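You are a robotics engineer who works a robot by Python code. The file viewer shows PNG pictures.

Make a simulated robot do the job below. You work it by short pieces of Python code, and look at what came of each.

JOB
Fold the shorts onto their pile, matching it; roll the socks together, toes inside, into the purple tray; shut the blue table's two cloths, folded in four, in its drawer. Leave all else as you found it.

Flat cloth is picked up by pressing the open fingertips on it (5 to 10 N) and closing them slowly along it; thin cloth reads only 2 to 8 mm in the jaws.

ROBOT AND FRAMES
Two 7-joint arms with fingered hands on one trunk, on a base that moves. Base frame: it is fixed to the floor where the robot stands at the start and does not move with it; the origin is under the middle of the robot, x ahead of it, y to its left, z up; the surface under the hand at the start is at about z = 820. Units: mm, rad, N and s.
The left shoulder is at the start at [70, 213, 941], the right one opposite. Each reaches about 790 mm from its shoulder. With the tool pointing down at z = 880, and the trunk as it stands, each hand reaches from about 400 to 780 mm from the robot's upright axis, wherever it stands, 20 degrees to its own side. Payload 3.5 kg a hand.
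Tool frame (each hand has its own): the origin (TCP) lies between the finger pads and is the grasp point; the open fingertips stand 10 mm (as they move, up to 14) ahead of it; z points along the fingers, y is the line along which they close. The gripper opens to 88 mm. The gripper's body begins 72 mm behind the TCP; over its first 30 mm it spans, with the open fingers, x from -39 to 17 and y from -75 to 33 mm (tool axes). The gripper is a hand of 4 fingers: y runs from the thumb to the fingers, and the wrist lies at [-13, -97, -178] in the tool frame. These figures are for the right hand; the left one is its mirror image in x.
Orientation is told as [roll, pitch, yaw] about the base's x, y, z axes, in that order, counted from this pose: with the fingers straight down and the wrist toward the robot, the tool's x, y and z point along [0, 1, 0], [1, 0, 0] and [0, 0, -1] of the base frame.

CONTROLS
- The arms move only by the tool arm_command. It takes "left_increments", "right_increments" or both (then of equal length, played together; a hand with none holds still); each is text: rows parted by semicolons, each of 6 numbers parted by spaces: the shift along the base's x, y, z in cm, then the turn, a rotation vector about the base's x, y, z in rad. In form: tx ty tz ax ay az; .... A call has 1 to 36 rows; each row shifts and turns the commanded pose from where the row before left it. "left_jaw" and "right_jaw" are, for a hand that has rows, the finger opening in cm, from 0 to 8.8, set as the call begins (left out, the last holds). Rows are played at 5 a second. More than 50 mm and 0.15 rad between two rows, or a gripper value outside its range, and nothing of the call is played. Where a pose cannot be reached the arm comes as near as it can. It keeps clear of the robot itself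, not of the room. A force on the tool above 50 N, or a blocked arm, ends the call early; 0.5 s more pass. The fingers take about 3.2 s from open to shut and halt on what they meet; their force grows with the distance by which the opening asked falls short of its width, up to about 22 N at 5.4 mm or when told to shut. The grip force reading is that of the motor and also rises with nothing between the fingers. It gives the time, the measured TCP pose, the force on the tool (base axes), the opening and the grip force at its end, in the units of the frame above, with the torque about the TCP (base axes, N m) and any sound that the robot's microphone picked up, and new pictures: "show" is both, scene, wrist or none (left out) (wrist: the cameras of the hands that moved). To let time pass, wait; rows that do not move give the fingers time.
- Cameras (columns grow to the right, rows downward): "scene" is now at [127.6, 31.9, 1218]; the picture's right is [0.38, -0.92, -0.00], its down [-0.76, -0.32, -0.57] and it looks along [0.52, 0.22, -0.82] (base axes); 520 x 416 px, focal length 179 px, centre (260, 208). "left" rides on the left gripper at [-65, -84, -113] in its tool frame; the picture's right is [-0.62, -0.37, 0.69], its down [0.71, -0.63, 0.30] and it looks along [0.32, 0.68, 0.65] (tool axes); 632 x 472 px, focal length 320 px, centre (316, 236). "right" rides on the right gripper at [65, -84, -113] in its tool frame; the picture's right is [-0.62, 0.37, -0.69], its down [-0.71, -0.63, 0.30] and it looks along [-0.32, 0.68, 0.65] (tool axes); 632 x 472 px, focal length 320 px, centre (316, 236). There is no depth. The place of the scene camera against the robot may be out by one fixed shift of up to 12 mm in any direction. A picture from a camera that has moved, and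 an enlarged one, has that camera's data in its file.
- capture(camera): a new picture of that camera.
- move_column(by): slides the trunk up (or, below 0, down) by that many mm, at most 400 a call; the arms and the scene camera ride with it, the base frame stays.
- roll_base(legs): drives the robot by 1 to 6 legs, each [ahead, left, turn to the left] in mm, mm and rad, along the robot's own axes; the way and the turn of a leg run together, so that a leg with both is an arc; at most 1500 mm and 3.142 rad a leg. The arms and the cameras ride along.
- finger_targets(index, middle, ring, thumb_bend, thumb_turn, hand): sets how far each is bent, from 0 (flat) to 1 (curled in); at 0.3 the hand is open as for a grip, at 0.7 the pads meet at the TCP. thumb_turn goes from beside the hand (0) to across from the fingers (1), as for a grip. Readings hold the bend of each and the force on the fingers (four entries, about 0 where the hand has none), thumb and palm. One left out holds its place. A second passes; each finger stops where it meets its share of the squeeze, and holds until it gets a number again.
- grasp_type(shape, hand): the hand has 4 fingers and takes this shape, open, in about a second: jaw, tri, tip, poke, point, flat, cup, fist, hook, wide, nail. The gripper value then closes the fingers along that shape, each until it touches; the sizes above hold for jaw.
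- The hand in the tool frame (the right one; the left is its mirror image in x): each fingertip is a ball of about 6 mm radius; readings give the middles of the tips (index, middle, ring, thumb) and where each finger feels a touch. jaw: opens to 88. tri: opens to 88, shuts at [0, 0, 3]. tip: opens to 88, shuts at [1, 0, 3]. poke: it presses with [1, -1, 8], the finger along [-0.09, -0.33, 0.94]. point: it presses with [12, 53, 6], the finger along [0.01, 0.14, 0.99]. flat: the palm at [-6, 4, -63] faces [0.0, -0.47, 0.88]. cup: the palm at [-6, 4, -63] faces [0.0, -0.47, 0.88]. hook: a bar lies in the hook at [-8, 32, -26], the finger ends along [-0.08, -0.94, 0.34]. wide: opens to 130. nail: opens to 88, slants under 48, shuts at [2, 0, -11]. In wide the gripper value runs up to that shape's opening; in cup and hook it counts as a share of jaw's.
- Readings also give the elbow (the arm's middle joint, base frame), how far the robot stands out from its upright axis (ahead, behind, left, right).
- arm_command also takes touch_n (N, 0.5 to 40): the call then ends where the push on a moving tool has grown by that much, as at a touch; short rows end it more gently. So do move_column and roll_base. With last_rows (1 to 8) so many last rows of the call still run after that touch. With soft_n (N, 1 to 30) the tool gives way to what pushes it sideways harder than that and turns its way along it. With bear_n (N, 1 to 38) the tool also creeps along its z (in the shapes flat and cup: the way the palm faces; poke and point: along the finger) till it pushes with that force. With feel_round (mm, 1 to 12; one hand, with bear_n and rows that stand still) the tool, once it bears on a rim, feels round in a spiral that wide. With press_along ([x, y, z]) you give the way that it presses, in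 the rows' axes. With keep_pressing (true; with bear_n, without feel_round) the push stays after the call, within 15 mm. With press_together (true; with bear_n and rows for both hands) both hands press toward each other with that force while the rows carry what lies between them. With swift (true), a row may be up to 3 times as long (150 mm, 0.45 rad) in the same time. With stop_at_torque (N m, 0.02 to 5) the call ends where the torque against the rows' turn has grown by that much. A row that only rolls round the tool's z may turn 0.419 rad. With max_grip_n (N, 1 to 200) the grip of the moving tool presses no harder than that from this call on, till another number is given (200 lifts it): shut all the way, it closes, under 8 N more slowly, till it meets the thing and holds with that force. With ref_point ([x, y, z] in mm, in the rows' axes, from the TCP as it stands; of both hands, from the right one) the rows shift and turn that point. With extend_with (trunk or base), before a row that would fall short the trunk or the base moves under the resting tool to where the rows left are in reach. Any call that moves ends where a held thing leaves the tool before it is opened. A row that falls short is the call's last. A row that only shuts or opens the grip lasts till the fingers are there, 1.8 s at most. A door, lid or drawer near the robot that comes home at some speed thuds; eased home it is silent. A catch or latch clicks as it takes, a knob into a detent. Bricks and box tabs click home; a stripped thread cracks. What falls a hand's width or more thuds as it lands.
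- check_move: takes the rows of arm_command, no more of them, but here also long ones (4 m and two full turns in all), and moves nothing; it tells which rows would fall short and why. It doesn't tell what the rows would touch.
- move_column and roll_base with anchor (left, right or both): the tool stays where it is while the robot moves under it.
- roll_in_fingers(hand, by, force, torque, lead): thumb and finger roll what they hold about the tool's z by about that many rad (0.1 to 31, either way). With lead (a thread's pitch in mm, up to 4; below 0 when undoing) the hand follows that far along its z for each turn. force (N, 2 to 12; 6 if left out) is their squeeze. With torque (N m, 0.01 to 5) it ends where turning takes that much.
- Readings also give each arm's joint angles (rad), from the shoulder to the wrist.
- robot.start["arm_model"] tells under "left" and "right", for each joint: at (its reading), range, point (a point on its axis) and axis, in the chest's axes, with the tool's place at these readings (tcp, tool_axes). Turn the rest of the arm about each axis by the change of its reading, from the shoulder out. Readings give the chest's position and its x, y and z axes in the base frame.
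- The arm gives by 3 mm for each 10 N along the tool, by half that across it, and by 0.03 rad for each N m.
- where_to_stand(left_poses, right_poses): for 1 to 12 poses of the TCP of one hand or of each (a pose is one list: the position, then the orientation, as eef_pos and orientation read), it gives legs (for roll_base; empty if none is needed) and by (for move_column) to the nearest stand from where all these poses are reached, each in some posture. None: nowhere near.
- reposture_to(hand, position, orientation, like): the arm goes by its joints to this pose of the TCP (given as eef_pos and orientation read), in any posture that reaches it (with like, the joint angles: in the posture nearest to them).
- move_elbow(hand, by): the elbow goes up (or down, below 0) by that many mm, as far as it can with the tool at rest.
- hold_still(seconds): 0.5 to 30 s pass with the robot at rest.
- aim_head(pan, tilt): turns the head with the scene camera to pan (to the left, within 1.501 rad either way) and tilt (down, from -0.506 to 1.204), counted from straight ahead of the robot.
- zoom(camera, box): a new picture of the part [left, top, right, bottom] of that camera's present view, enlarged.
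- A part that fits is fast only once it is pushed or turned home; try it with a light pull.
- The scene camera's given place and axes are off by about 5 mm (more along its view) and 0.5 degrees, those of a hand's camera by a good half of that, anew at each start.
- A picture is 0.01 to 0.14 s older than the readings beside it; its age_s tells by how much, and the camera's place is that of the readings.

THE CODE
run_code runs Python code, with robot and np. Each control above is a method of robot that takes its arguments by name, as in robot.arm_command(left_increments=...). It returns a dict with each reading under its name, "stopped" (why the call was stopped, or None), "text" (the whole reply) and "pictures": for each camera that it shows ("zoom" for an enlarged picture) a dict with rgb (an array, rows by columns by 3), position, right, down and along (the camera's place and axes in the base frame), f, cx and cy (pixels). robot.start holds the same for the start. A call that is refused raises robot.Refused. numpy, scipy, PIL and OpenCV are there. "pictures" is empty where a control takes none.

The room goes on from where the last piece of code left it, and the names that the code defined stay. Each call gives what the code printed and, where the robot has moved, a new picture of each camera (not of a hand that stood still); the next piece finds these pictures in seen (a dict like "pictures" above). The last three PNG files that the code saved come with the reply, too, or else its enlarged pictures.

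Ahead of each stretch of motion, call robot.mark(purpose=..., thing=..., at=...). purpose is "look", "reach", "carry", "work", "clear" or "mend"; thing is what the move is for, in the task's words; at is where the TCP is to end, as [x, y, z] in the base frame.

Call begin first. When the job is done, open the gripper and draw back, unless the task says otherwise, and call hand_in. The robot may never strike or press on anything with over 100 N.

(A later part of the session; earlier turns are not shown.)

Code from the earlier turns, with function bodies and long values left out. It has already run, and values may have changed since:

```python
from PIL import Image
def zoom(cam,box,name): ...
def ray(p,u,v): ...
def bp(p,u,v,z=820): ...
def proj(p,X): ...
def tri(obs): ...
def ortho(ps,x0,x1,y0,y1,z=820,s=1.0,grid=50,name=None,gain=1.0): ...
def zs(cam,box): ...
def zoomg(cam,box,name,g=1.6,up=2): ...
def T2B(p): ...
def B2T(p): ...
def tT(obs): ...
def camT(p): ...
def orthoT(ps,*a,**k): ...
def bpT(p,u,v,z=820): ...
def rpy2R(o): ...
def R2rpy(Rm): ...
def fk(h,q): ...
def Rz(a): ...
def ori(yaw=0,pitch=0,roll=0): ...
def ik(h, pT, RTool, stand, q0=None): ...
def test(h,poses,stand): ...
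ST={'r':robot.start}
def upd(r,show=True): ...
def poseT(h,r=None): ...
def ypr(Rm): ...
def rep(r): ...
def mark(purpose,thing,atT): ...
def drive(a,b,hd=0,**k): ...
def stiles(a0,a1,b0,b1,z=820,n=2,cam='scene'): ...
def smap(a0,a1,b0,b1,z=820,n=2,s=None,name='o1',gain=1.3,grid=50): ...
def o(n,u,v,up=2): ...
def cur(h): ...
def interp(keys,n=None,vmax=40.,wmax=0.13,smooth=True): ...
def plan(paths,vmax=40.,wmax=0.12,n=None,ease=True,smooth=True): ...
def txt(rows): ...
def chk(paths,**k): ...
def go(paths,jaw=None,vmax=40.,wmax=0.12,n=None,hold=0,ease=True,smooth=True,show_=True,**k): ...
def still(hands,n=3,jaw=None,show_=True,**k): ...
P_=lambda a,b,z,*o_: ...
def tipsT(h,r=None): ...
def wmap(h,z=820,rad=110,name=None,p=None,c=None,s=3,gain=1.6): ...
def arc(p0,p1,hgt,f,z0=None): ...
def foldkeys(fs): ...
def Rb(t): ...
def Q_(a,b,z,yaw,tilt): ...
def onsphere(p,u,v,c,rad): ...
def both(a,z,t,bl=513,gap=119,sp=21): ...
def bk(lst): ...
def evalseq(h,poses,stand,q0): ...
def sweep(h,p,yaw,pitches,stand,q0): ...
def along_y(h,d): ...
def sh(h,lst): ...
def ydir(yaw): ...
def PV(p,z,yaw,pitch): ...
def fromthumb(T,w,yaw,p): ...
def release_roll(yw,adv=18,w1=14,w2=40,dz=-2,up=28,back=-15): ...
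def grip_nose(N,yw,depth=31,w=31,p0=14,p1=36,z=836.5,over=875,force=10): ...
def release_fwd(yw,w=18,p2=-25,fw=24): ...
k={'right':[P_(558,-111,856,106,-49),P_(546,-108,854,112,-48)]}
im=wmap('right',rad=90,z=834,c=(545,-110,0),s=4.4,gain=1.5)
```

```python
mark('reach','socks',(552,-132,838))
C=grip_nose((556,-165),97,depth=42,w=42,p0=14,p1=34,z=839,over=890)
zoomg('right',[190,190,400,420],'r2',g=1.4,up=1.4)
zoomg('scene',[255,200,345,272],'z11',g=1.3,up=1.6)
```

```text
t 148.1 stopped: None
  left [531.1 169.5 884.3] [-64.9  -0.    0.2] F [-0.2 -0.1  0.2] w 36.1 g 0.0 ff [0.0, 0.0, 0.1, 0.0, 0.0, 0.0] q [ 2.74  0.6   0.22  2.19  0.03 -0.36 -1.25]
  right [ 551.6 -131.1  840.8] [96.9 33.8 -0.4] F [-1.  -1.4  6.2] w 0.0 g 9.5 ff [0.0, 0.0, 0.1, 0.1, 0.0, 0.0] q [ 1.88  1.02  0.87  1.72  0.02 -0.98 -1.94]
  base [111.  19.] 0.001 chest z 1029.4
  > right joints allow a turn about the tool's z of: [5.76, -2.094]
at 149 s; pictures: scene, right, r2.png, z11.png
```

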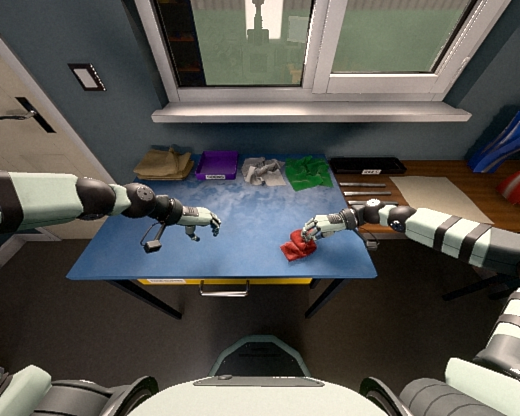

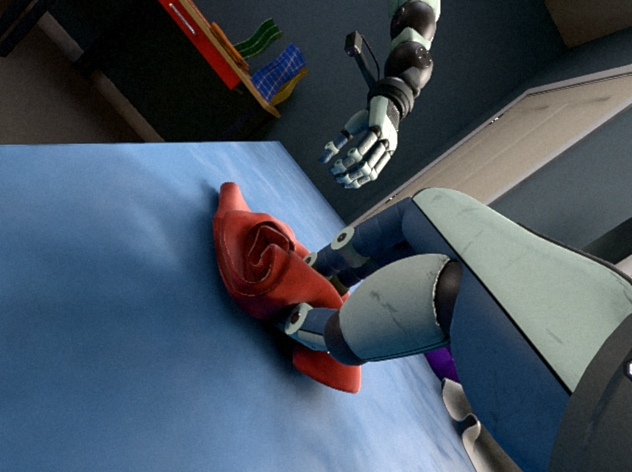

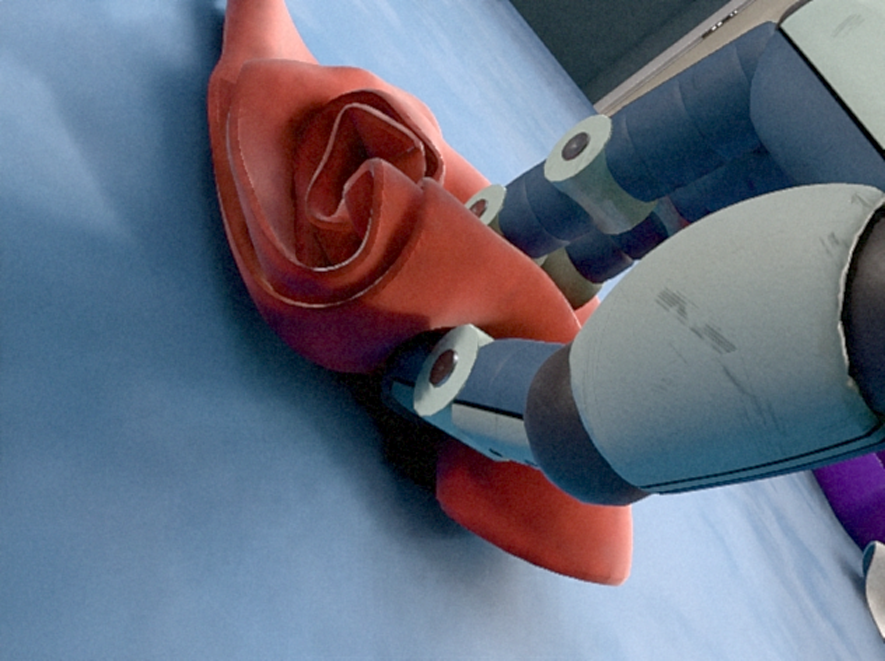

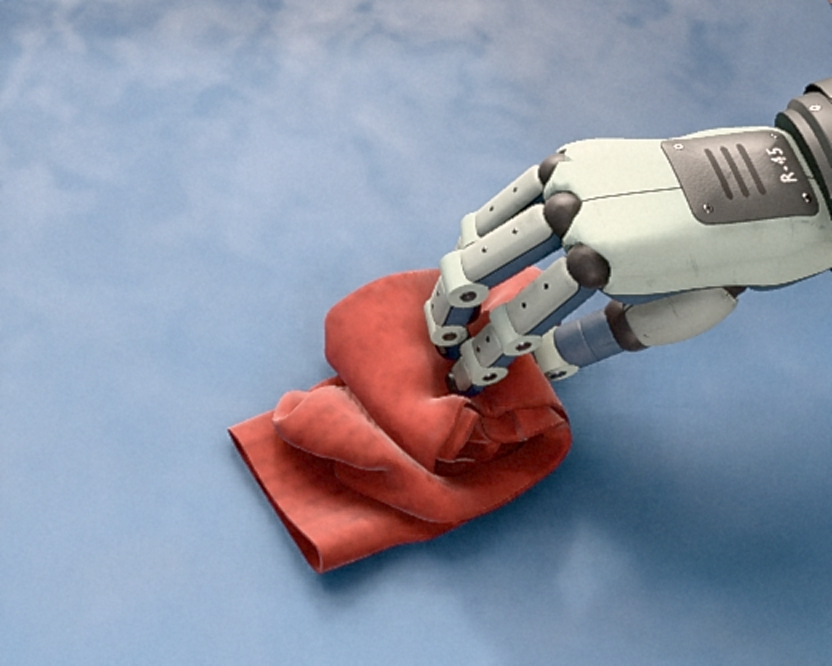

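```python
k={'right':[P_(552,-133,852,100,26),P_(547,-124,871,108,-3),P_(533,-101,877,116,-30),P_(519,-77,868,120,-46),P_(513,-66,854,121,-50)]}
r=chk(k,vmax=15)
mark('work','socks',(513,-66,854))
if 'every row' in r['text']:
    go(k,vmax=15)
    zoomg('right',[150,150,400,420],'r2',g=1.4,up=1.4)
    zoomg('scene',[245,205,335,277],'z11',g=1.3,up=1.6)
```

```text
15 rows: every row is in reach
right fingertips at the last pose, as now bent (base frame): [[513.0, 5.0, 844.0], [523.0, 15.0, 843.0], [537.0, 22.0, 851.0], [524.0, 1.0, 858.0]]
t 154.5 stopped: None
  left [531.3 170.9 884. ] [-65.    0.1   0.2] F [ 0.1 -0.   0.4] w 36.1 g 0.1 ff [0.0, 0.1, 0.0, 0.0, 0.0, 0.0] q [ 2.74  0.6   0.22  2.19  0.03 -0.35 -1.25]
  right [512.6 -63.5 852. ] [121.4 -50.3   0.6] F [-1.  -0.7  0.8] w 0.4 g 10.2 ff [0.0, 0.1, 0.0, 0.1, 0.0, 0.1] q [ 2.48 -0.09  0.84  1.98  0.78 -0.54 -1.79]
  base [111.  19.] 0.001 chest z 1029.2
  > right joints allow a turn about the tool's z of: [1.222, -0.349]
at 155 s; pictures: scene, right, r2.png, z11.png
```

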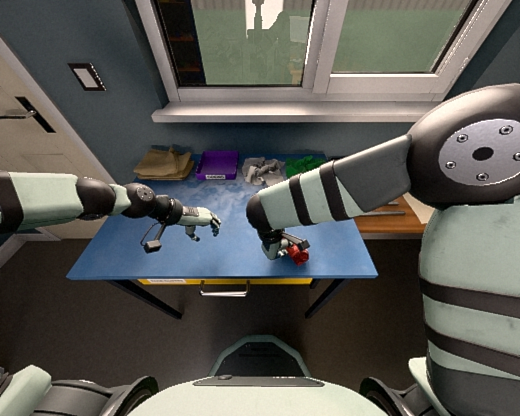

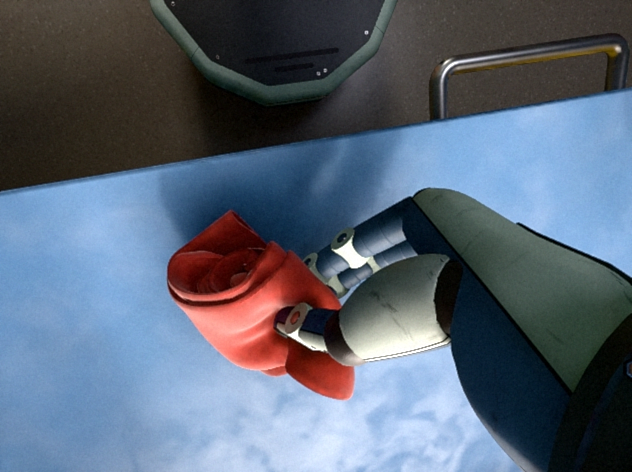

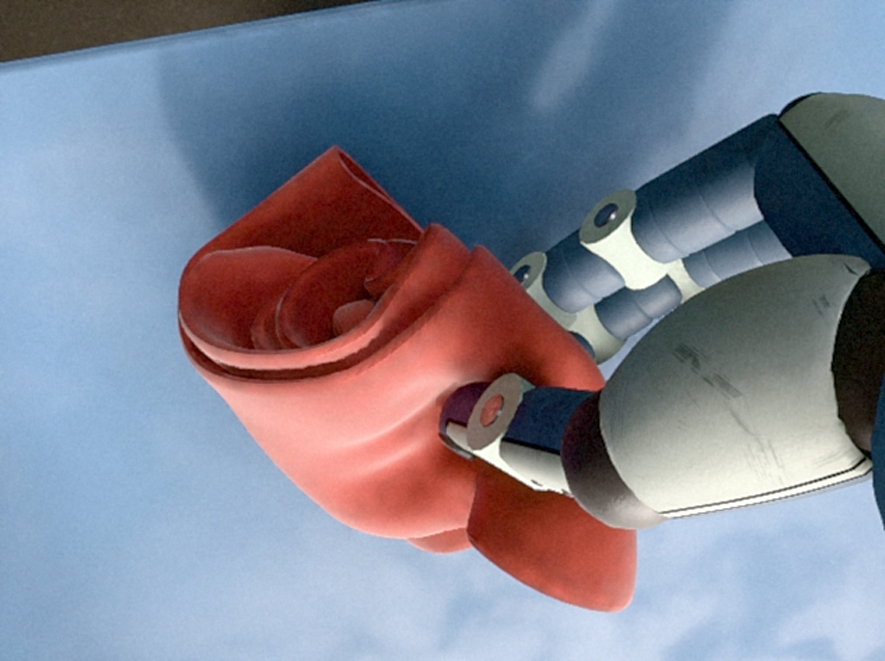

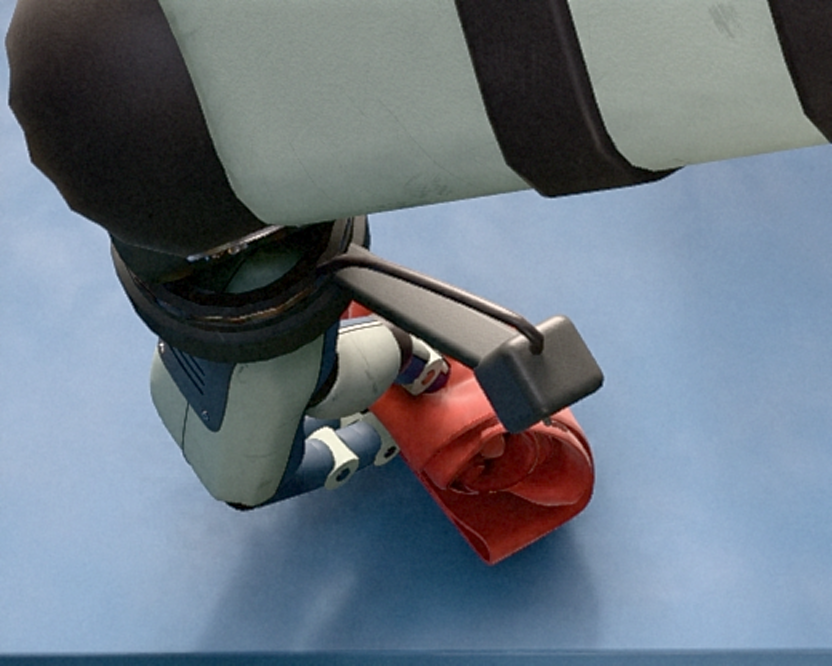

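```python
rep(ST['r'])
mark('clear','socks',(508,-55,897))
release_fwd(121,p2=-20)
zoomg('scene',[245,205,335,277],'z11',g=1.3,up=1.6)
zoomg('right',[130,150,400,420],'r2',g=1.4,up=1.4)
im=wmap('right',rad=90,z=838,c=(520,-70,0),s=4.4,gain=1.5); Image.fromarray(im).save('w.png')
```

```text
t 154.5 stopped: None
  left [531.3 170.9 884. ] [-65.    0.1   0.2] F [ 0.1 -0.   0.4] w 36.1 g 0.1 ff [0.0, 0.1, 0.0, 0.0, 0.0, 0.0] q [ 2.74  0.6   0.22  2.19  0.03 -0.35 -1.25]
  right [512.6 -63.5 852. ] [121.4 -50.3   0.6] F [-1.  -0.7  0.8] w 0.4 g 10.2 ff [0.0, 0.1, 0.0, 0.1, 0.0, 0.1] q [ 2.48 -0.09  0.84  1.98  0.78 -0.54 -1.79]
  base [111.  19.] 0.001 chest z 1029.2
  > right joints allow a turn about the tool's z of: [1.222, -0.349]
t 157.7 stopped: None
  left [531.2 170.8 884. ] [-64.9   0.1   0.2] F [ 0.2 -0.1  0.3] w 36.1 g 0.1 ff [0.0, 0.1, 0.0, 0.1, 0.1, 0.1] q [ 2.74  0.6   0.22  2.19  0.03 -0.35 -1.25]
  right [507.9 -54.6 896.8] [124.7 -20.1  -0.2] F [-0.9 -0.7 -0.3] w 18.5 g 0.1 ff [0.0, 0.1, 0.0, 0.1, 0.0, 0.0] q [ 2.46  0.31  0.85  1.93  0.57 -0.8  -2.  ]
  base [111.  19.] 0.001 chest z 1029.2
  > right joints allow a turn about the tool's z of: [2.443, -0.873]
at 158 s; pictures: scene, right, z11.png, r2.png, w.png
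```

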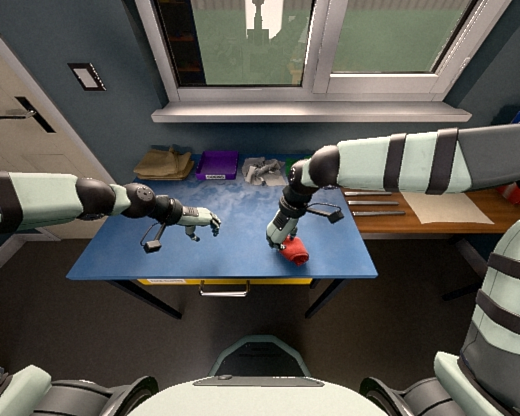

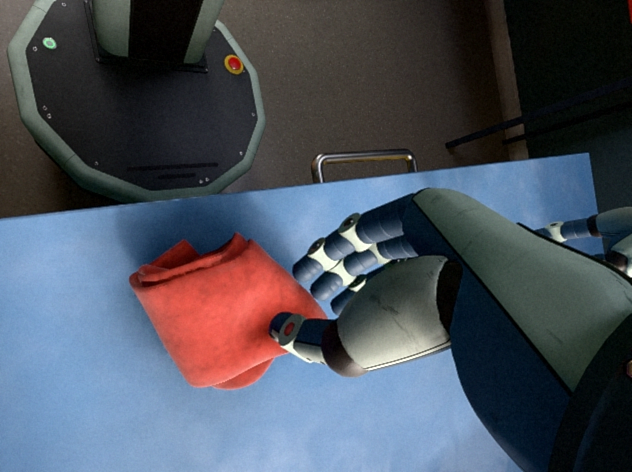

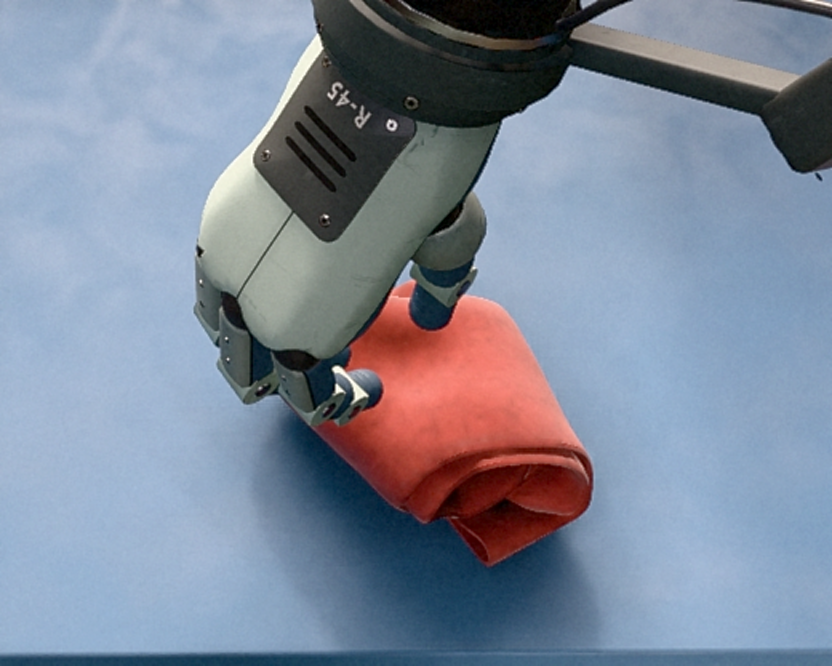

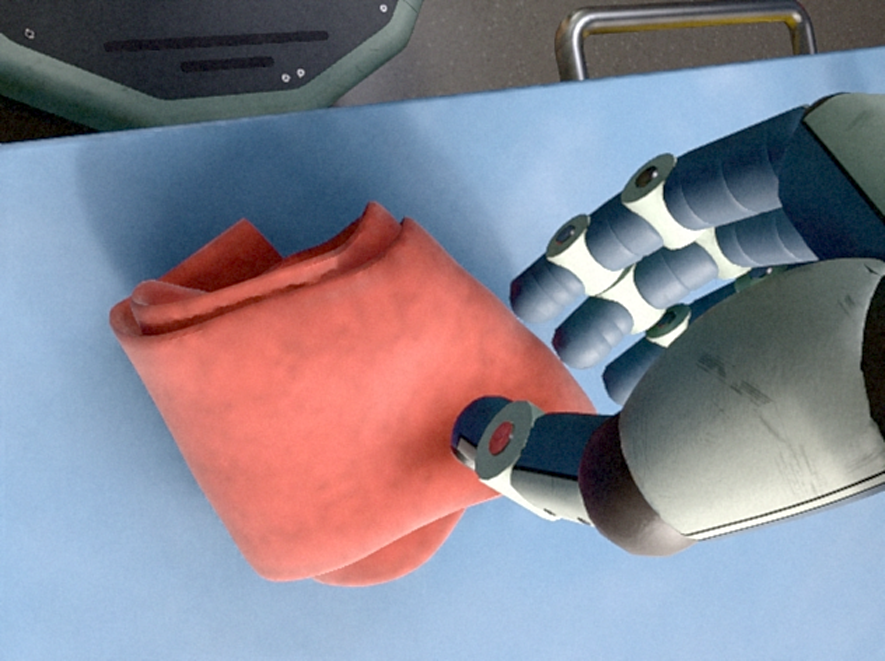

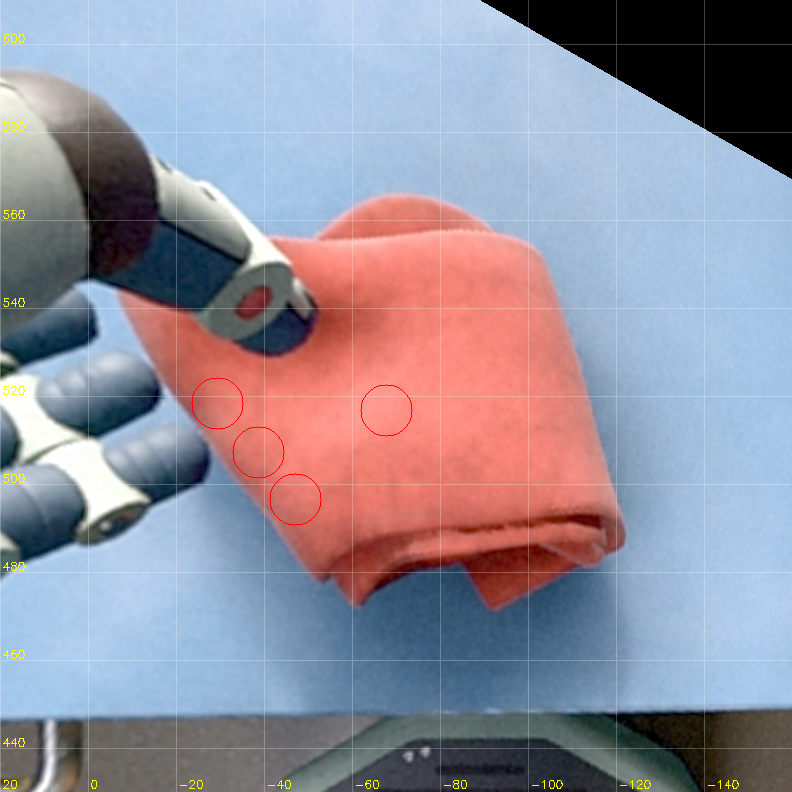

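```python
k={'right':[P_(540,-170,925,90,0),P_(600,-290,930,35,10)],'left':[P_(525,60,905,-65,0),P_(513,-72,885,-64,0)]}
r=chk(k,vmax=35)
mark('reach','socks',(513,-72,832))
if 'every row' in r['text']:
    go(k,jaw={'left':88,'right':36},vmax=30)
    im=wmap('left',rad=90,z=834,s=4.4,gain=1.6); Image.fromarray(im).save('w.png')
    T2=smap(430,1060,-150,330,z=826,n=2)
```

```text
16 rows: every row is in reach
left fingertips at the last pose, as now bent (base frame): [[527.0, -25.0, 883.0], [539.0, -17.0, 882.0], [551.0, -9.0, 885.0], [505.0, 18.0, 884.0]]
right fingertips at the last pose, as now bent (base frame): [[642.0, -190.0, 928.0], [652.0, -200.0, 929.0], [661.0, -211.0, 932.0], [623.0, -215.0, 925.0]]
t 161.9 stopped: None
  left [512.8 -73.6 885.5] [-64.3  -0.3  -0.2] F [0.1 0.1 0.5] w 85.0 g 0.1 ff [0.0, 0.0, 0.0, 0.0, 0.1, 0.0] q [ 2.54 -0.    0.76  2.    0.07 -0.11 -0.6 ]
  right [ 600.4 -290.2  929.8] [34.9 10.   0.2] F [-0.6 -0.2 -0.3] w 35.0 g 0.0 ff [0.0, 0.0, 0.1, 0.0, 0.1, 0.0] q [ 2.72  1.28  0.62  1.95  0.78 -0.28 -1.4 ]
  base [111.  19.] 0.001 chest z 1029.4
  > left joints allow a turn about the tool's z of: [2.269, -0.873]
  > right joints allow a turn about the tool's z of: [4.712, -3.142]
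at 162 s; pictures: scene, right, left, w.png, o1.png
```

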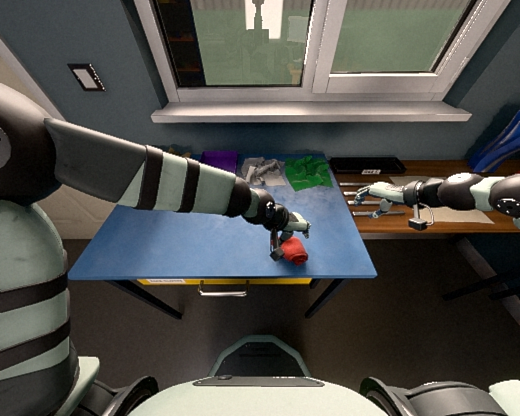

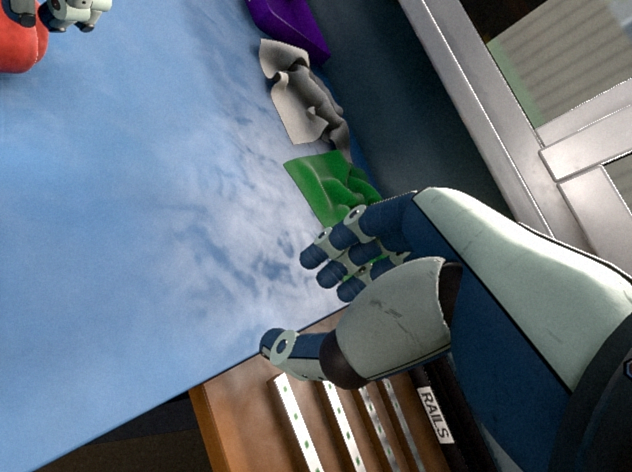

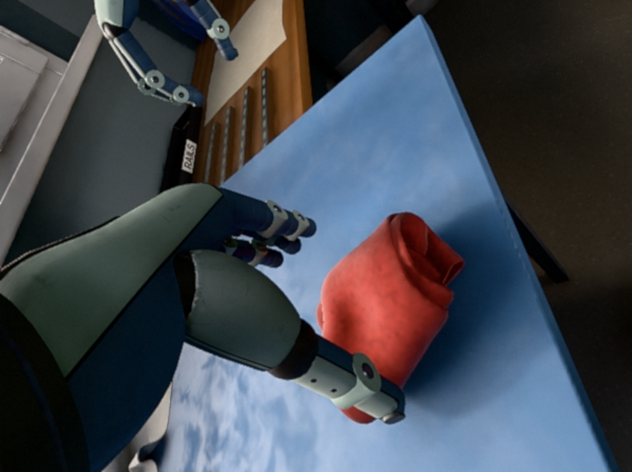

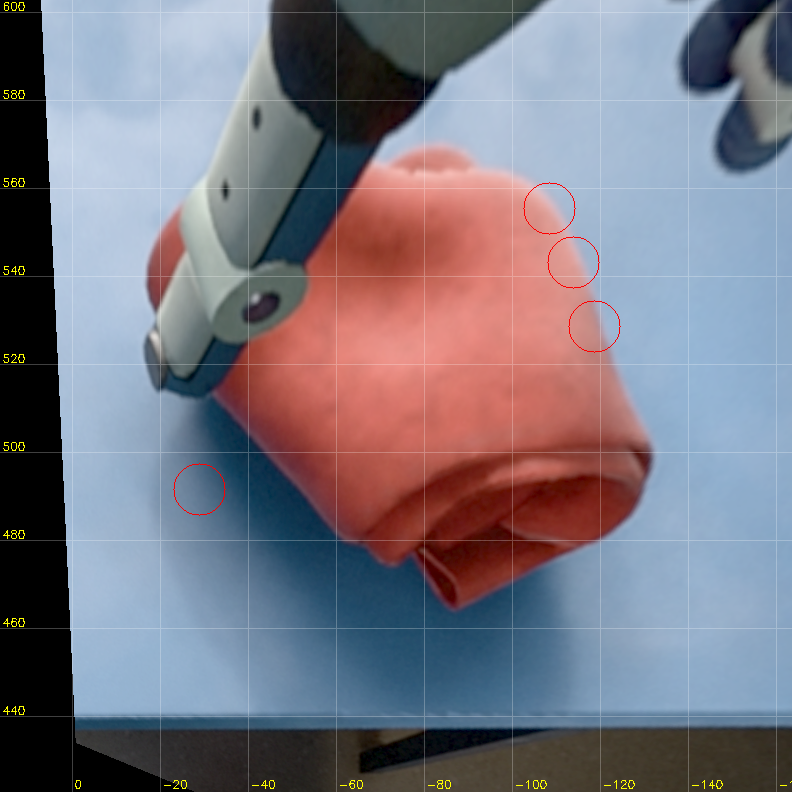

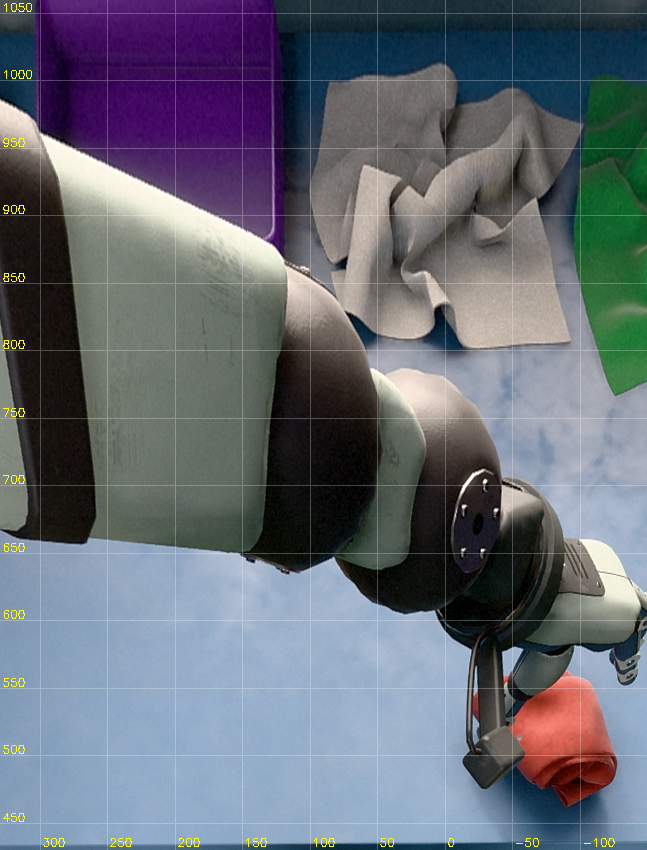

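```python
go({'left':[P_(513,-80,862,-78,0),P_(513,-80,831,-78,0)]},vmax=15,jaw={'left':88},show_=False)
still(['left'],n=13,jaw={'left':24},max_grip_n=8)
zoomg('left',[230,150,480,420],'l4',g=1.6,up=1.4)
zoomg('scene',[255,215,330,275],'z11',g=1.3,up=1.6)
```

```text
t 167.5 stopped: None
  left [513.5 -80.5 831.1] [-77.9  -0.   -0.1] F [0.  0.  1.1] w 15.3 g 0.4 ff [0.0, 0.0, 0.0, 0.1, 0.1, 0.1] q [ 2.36 -0.04  0.68  1.92 -0.06 -0.12 -0.89]
  right [ 600.3 -290.2  929.6] [34.9 10.   0.2] F [-0.1 -0.1  0. ] w 35.0 g 0.0 ff [0.1, 0.1, 0.1, 0.1, 0.0, 0.1] q [ 2.72  1.28  0.62  1.95  0.78 -0.28 -1.4 ]
  base [111.  19.] 0.001 chest z 1029.4
  > left joints allow a turn about the tool's z of: [1.745, -0.873]
at 167 s; pictures: scene, left, l4.png, z11.png
```

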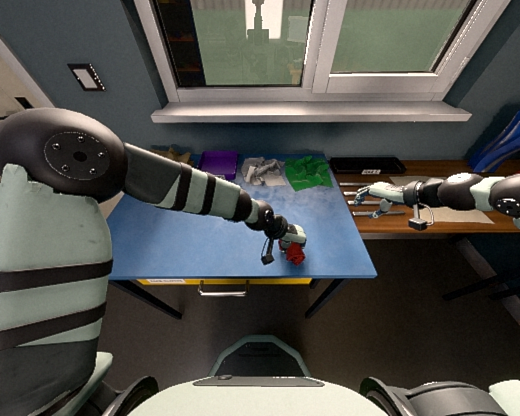

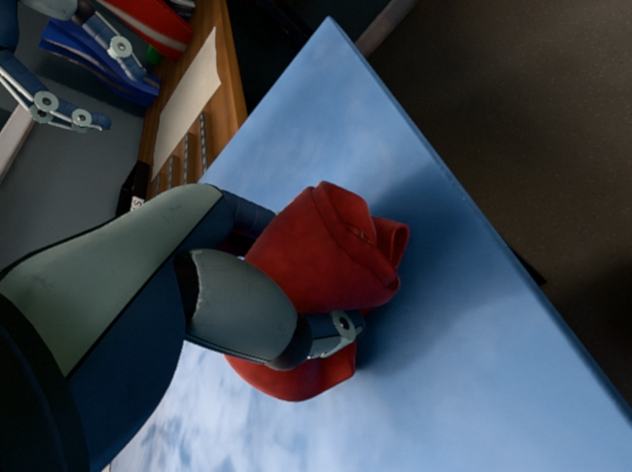

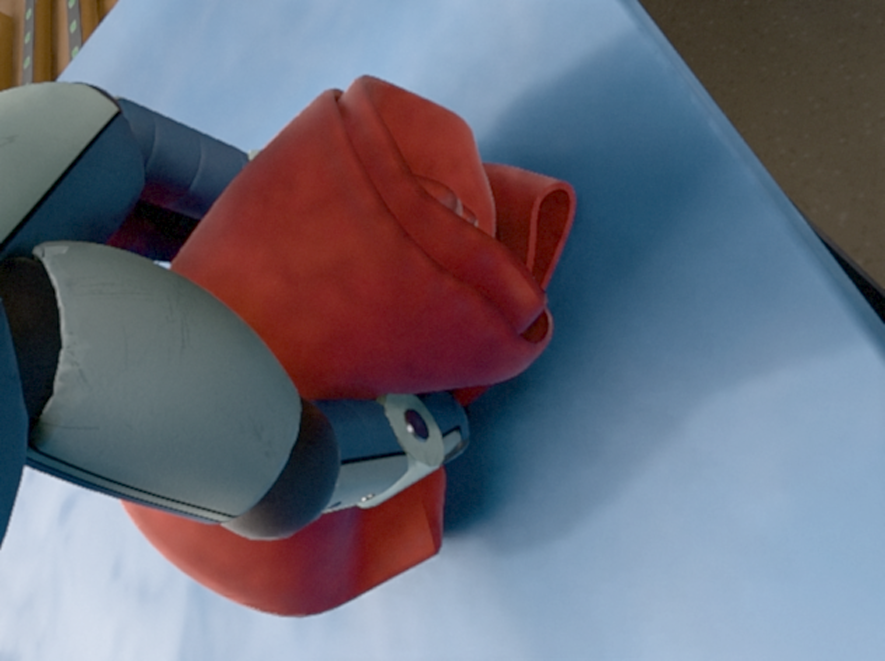

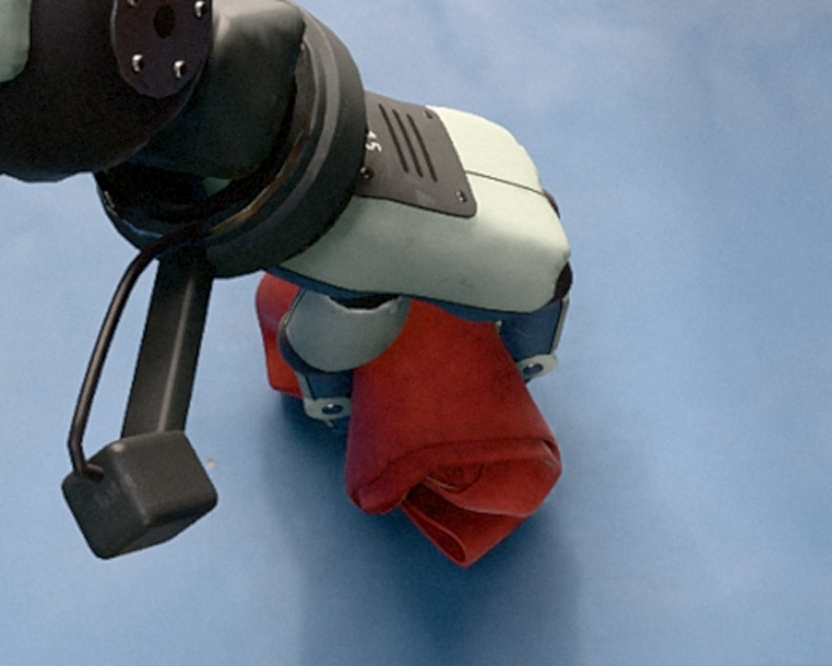

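```python
mark('carry','socks',(925,205,836))
go({'left':[P_(516,-76,858,-78,0),P_(535,-60,885,-75,0)]},vmax=15)
print(ST['r']['left_fingertips'])
zoomg('left',[230,150,480,420],'l4',g=1.6,up=1.4)
zoomg('scene',[245,205,320,265],'z11',g=1.3,up=1.6)
```

```text
t 168.9 stopped: None
  left [535.5 -59.8 885.1] [-74.9  -0.    0.2] F [-0.1  0.   0.2] w 13.9 g 0.4 ff [0.0, 0.0, 0.1, 0.0, 0.0, 0.0] q [ 2.48  0.04  0.68  1.9  -0.05 -0.26 -0.84]
  right [ 600.4 -290.2  929.6] [34.9 10.   0.2] F [-0.3 -0.4 -0.4] w 35.0 g 0.1 ff [0.0, 0.0, 0.0, 0.0, 0.0, 0.1] q [ 2.72  1.28  0.62  1.95  0.78 -0.28 -1.4 ]
  base [111.  19.] 0.001 chest z 1029.4
  > left joints allow a turn about the tool's z of: [2.094, -1.047]
[[-4.1, 13.0, 2.7], [8.7, 12.8, 4.2], [22.3, 7.4, 0.7], [-0.3, -14.5, 2.9]]
at 169 s; pictures: scene, left, l4.png, z11.png
```

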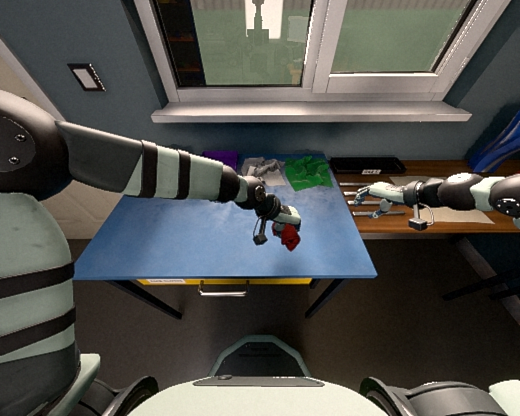

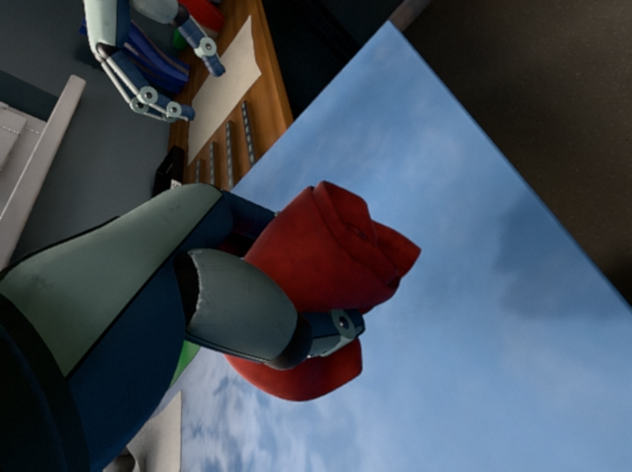

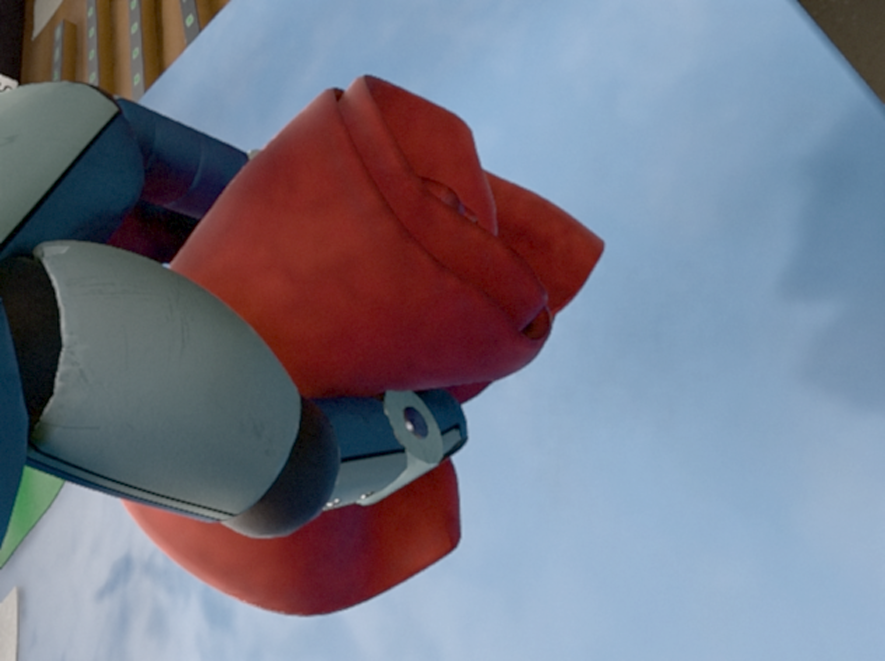

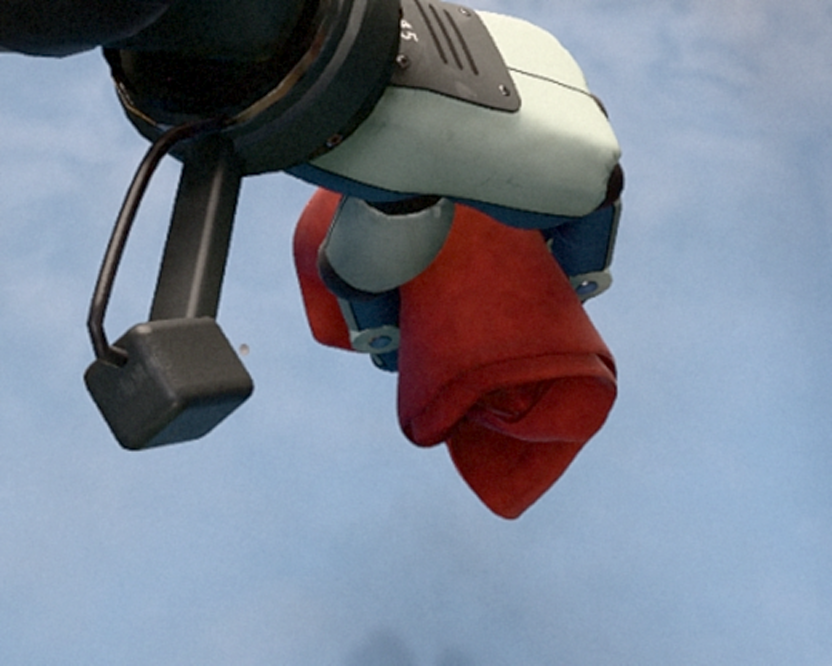

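```python
drive(192,19)
k={'left':[P_(760,110,915,-35,0),P_(905,204,900,-6,8)]}
r=chk({'left':k['left']+[P_(912,204,852,-3,6),P_(940,204,836,-3,3)]})
if 'every row' in r['text']:
    go(k,vmax=30)
    im=wmap('left',rad=130,z=852,c=(930,204,0),s=3.2,gain=1.8); Image.fromarray(im).save('w.png')
    T2=smap(760,1080,-330,330,z=826,n=3)
```

```text
t 172.1 stopped: None
  left [616.3 -60.8 884.3] [-75.2  -0.1   0.2] F [0.  0.1 0.2] w 13.9 g 0.5 ff [0.0, 0.0, 0.0, 0.0, 0.0, 0.0] q [ 2.48  0.04  0.68  1.9  -0.05 -0.26 -0.84]
  right [ 681.1 -291.4  929.3] [34.8 10.   0.3] F [-0.6  0.3 -0.7] w 35.0 g 0.0 ff [0.1, 0.0, 0.0, 0.1, 0.0, 0.0] q [ 2.72  1.28  0.62  1.95  0.78 -0.28 -1.4 ]
  base [189.  16.] 0.002 chest z 1029.3
14 rows: every row is in reach
left fingertips at the last pose, as now bent (base frame): [[915.0, 329.0, 835.0], [914.0, 343.0, 834.0], [907.0, 356.0, 836.0], [887.0, 331.0, 833.0]]
t 175.6 stopped: None
  left [904.4 203.9 900.4] [-6.   8.1  0.1] F [ 0.1 -0.1 -0.4] w 13.8 g 0.2 ff [0.0, 0.0, 0.0, 0.0, 0.0, 0.0] q [ 2.19  0.19  0.35  1.17  0.26 -0.24 -0.37]
  right [ 680.1 -291.   929.5] [34.8 10.   0.2] F [ 0.  -0.4 -0.1] w 35.0 g 0.1 ff [0.0, 0.0, 0.1, 0.1, 0.1, 0.0] q [ 2.73  1.29  0.62  1.95  0.78 -0.28 -1.4 ]
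  base [189.  16.] 0.002 chest z 1029.4
  > left joints allow a turn about the tool's z of: [0.873, -1.047]
at 176 s; pictures: scene, right, left, w.png, o1.png
```

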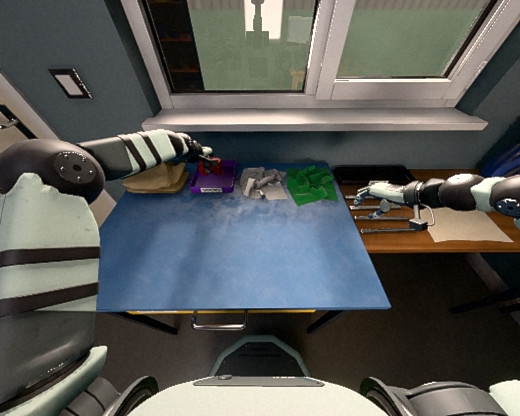

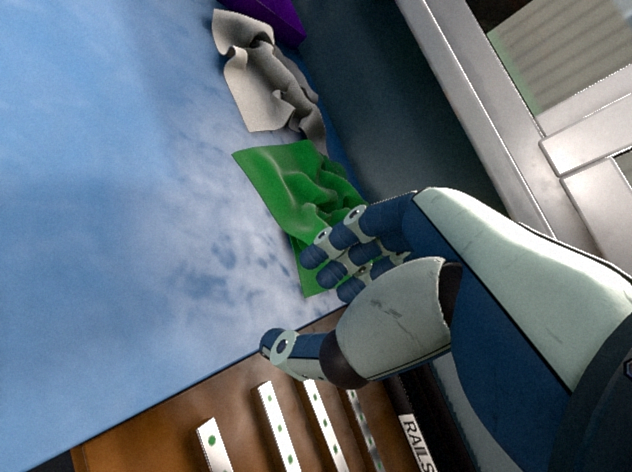

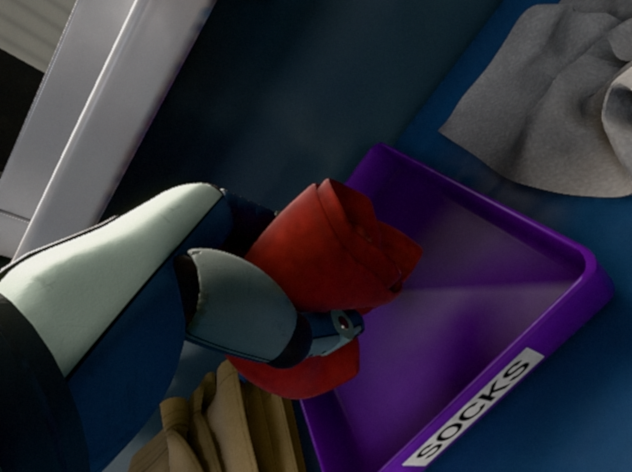

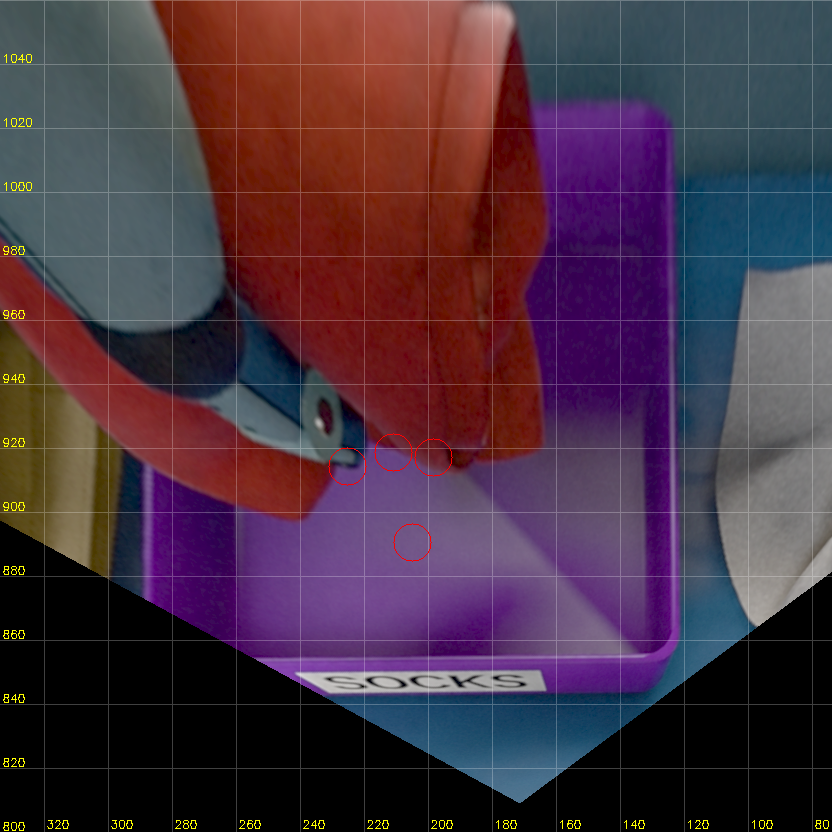

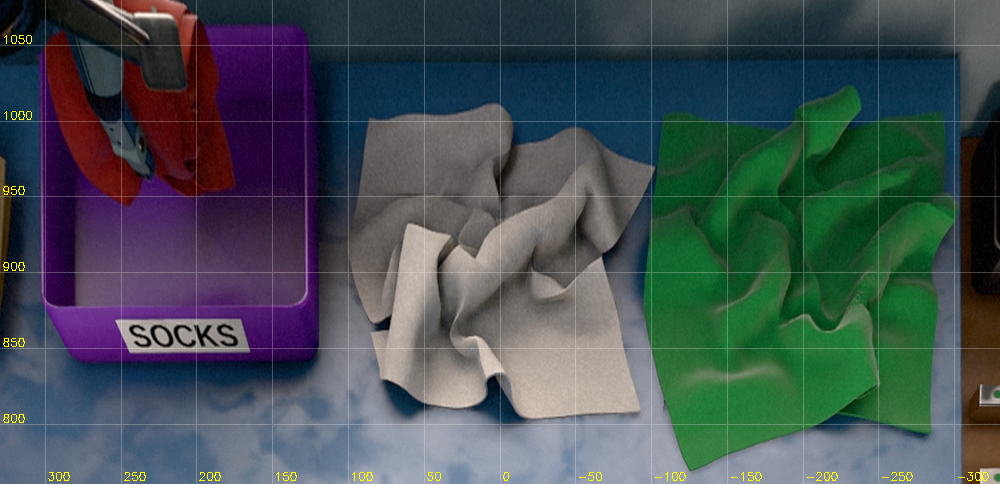

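```python
go({'left':[P_(905,197,858,-4,6),P_(922,197,843,-3,4),P_(944,197,835,-3,3)]},vmax=12)
mark('clear','socks',(820,190,930))
still(['left'],n=10,jaw={'left':66},show_=False)
go({'left':[P_(940,197,885,-3,5),P_(880,197,920,-8,8),P_(800,180,935,-15,8)]},vmax=25)
zoomg('scene',[182,150,242,198],'z11',g=1.7,up=1.8)
zoomg('left',[200,60,480,340],'l4',g=1.9,up=1.5)
```

```text
t 178.9 stopped: None
  left [943.5 197.1 835.5] [-3.  3. -0.] F [ 0.1 -0.2  0.4] w 13.8 g 0.2 ff [0.1, 0.0, 0.0, 0.1, 0.0, 0.0] q [ 1.86  0.05  0.32  0.66  0.27 -0.47 -0.34]
  right [ 680.1 -291.   929.5] [34.8 10.   0.2] F [-0.5  0.2 -0.1] w 35.0 g 0.1 ff [0.0, 0.0, 0.0, 0.0, 0.1, 0.0] q [ 2.72  1.29  0.62  1.95  0.78 -0.28 -1.4 ]
  base [189.  16.] 0.002 chest z 1029.4
  > left joints allow a turn about the tool's z of: [0.349, -0.524]
t 184.8 stopped: None
  left [800.4 180.5 935.6] [-14.8   8.    0.1] F [ 0.1 -0.1  0.1] w 67.6 g 0.2 ff [0.0, 0.0, 0.0, 0.0, 0.0, 0.0] q [ 2.53  0.33  0.38  1.72  0.26 -0.1  -0.45]
  right [ 680.2 -291.   929.5] [34.8 10.   0.2] F [-0.5 -0.2 -0.1] w 35.0 g 0.0 ff [0.0, 0.0, 0.0, 0.0, 0.1, 0.1] q [ 2.72  1.29  0.62  1.95  0.78 -0.28 -1.4 ]
  base [189.  16.] 0.002 chest z 1029.5
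  > left joints allow a turn about the tool's z of: [1.92, -1.745]
at 185 s; pictures: scene, left, z11.png, l4.png
```

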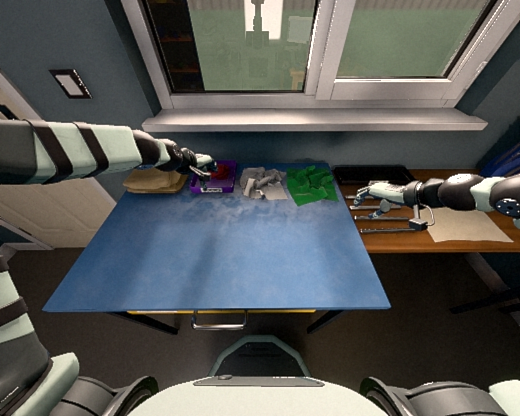

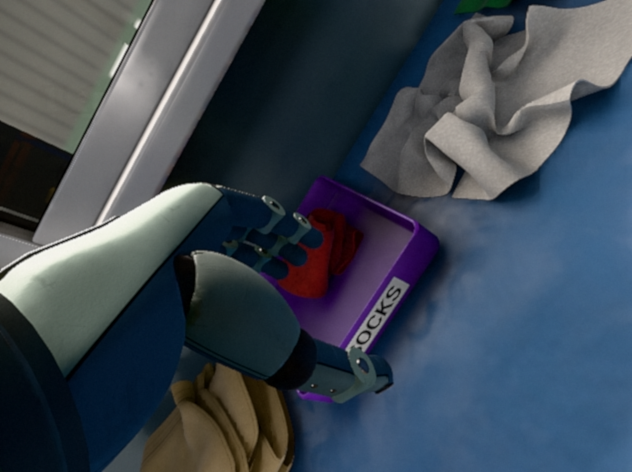

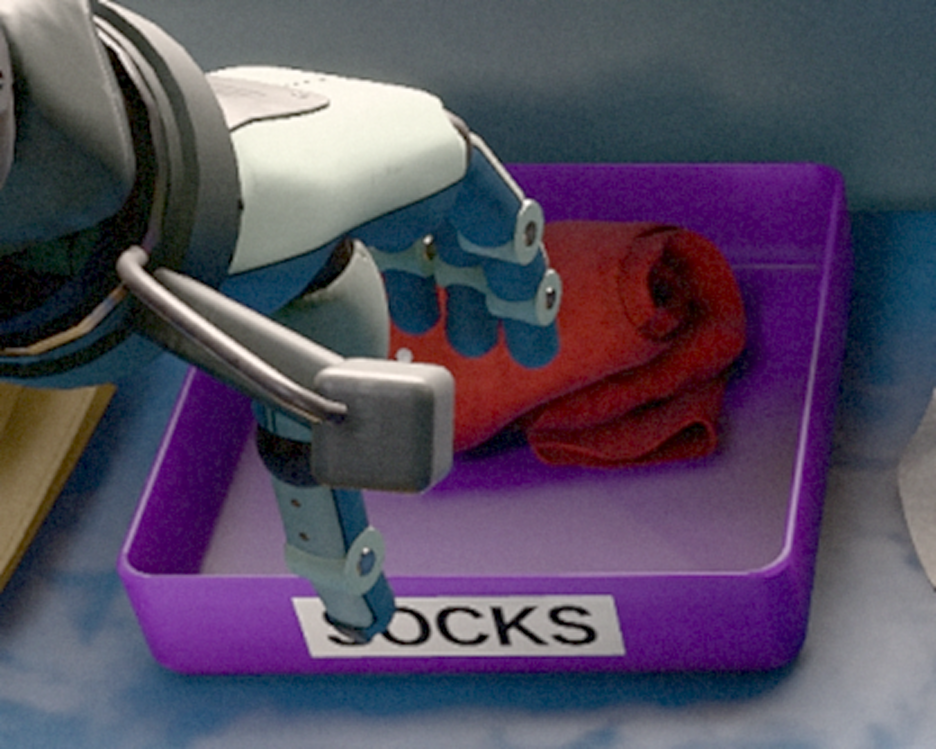

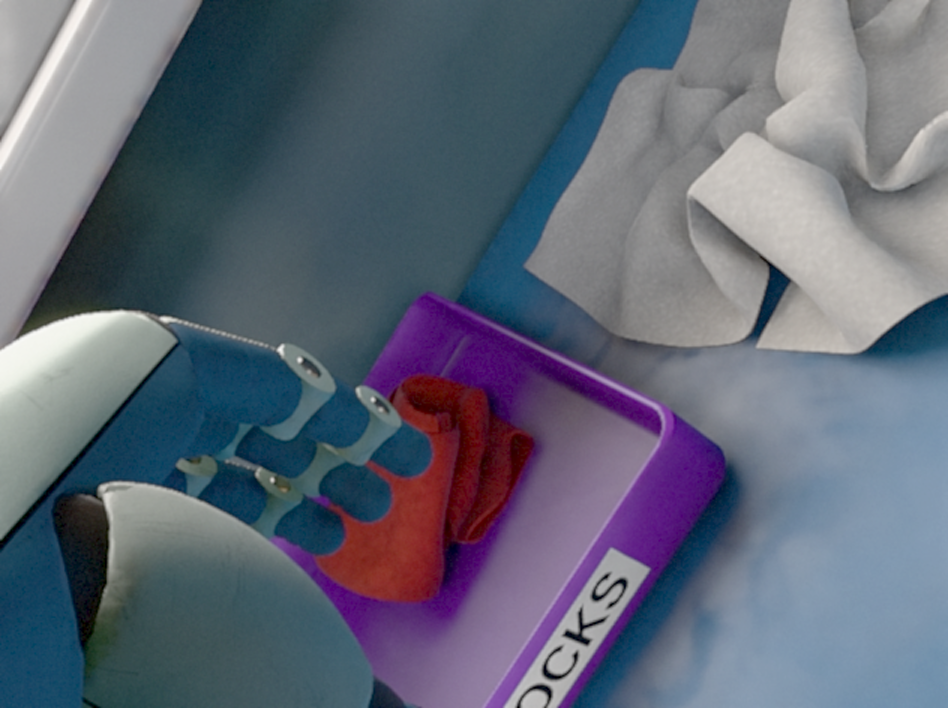

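```python
zoomg('scene',[234,160,294,208],'z11',g=1.6,up=1.9)
zoomg('scene',[280,160,344,211],'z12',g=1.9,up=1.9)
zoomg('left',[350,0,632,211],'l4',g=1.6,up=1.6)
print('grey NL (left cam)',bpT(seen['left'],452,197,820),'FL',bpT(seen['left'],361,165,820))
```

```text
grey NL (left cam) [870.87277507  87.96686185 820.        ] FL [1009.87100864   88.86538486  820.        ]
at 185 s; pictures: z11.png, z12.png, l4.png
```

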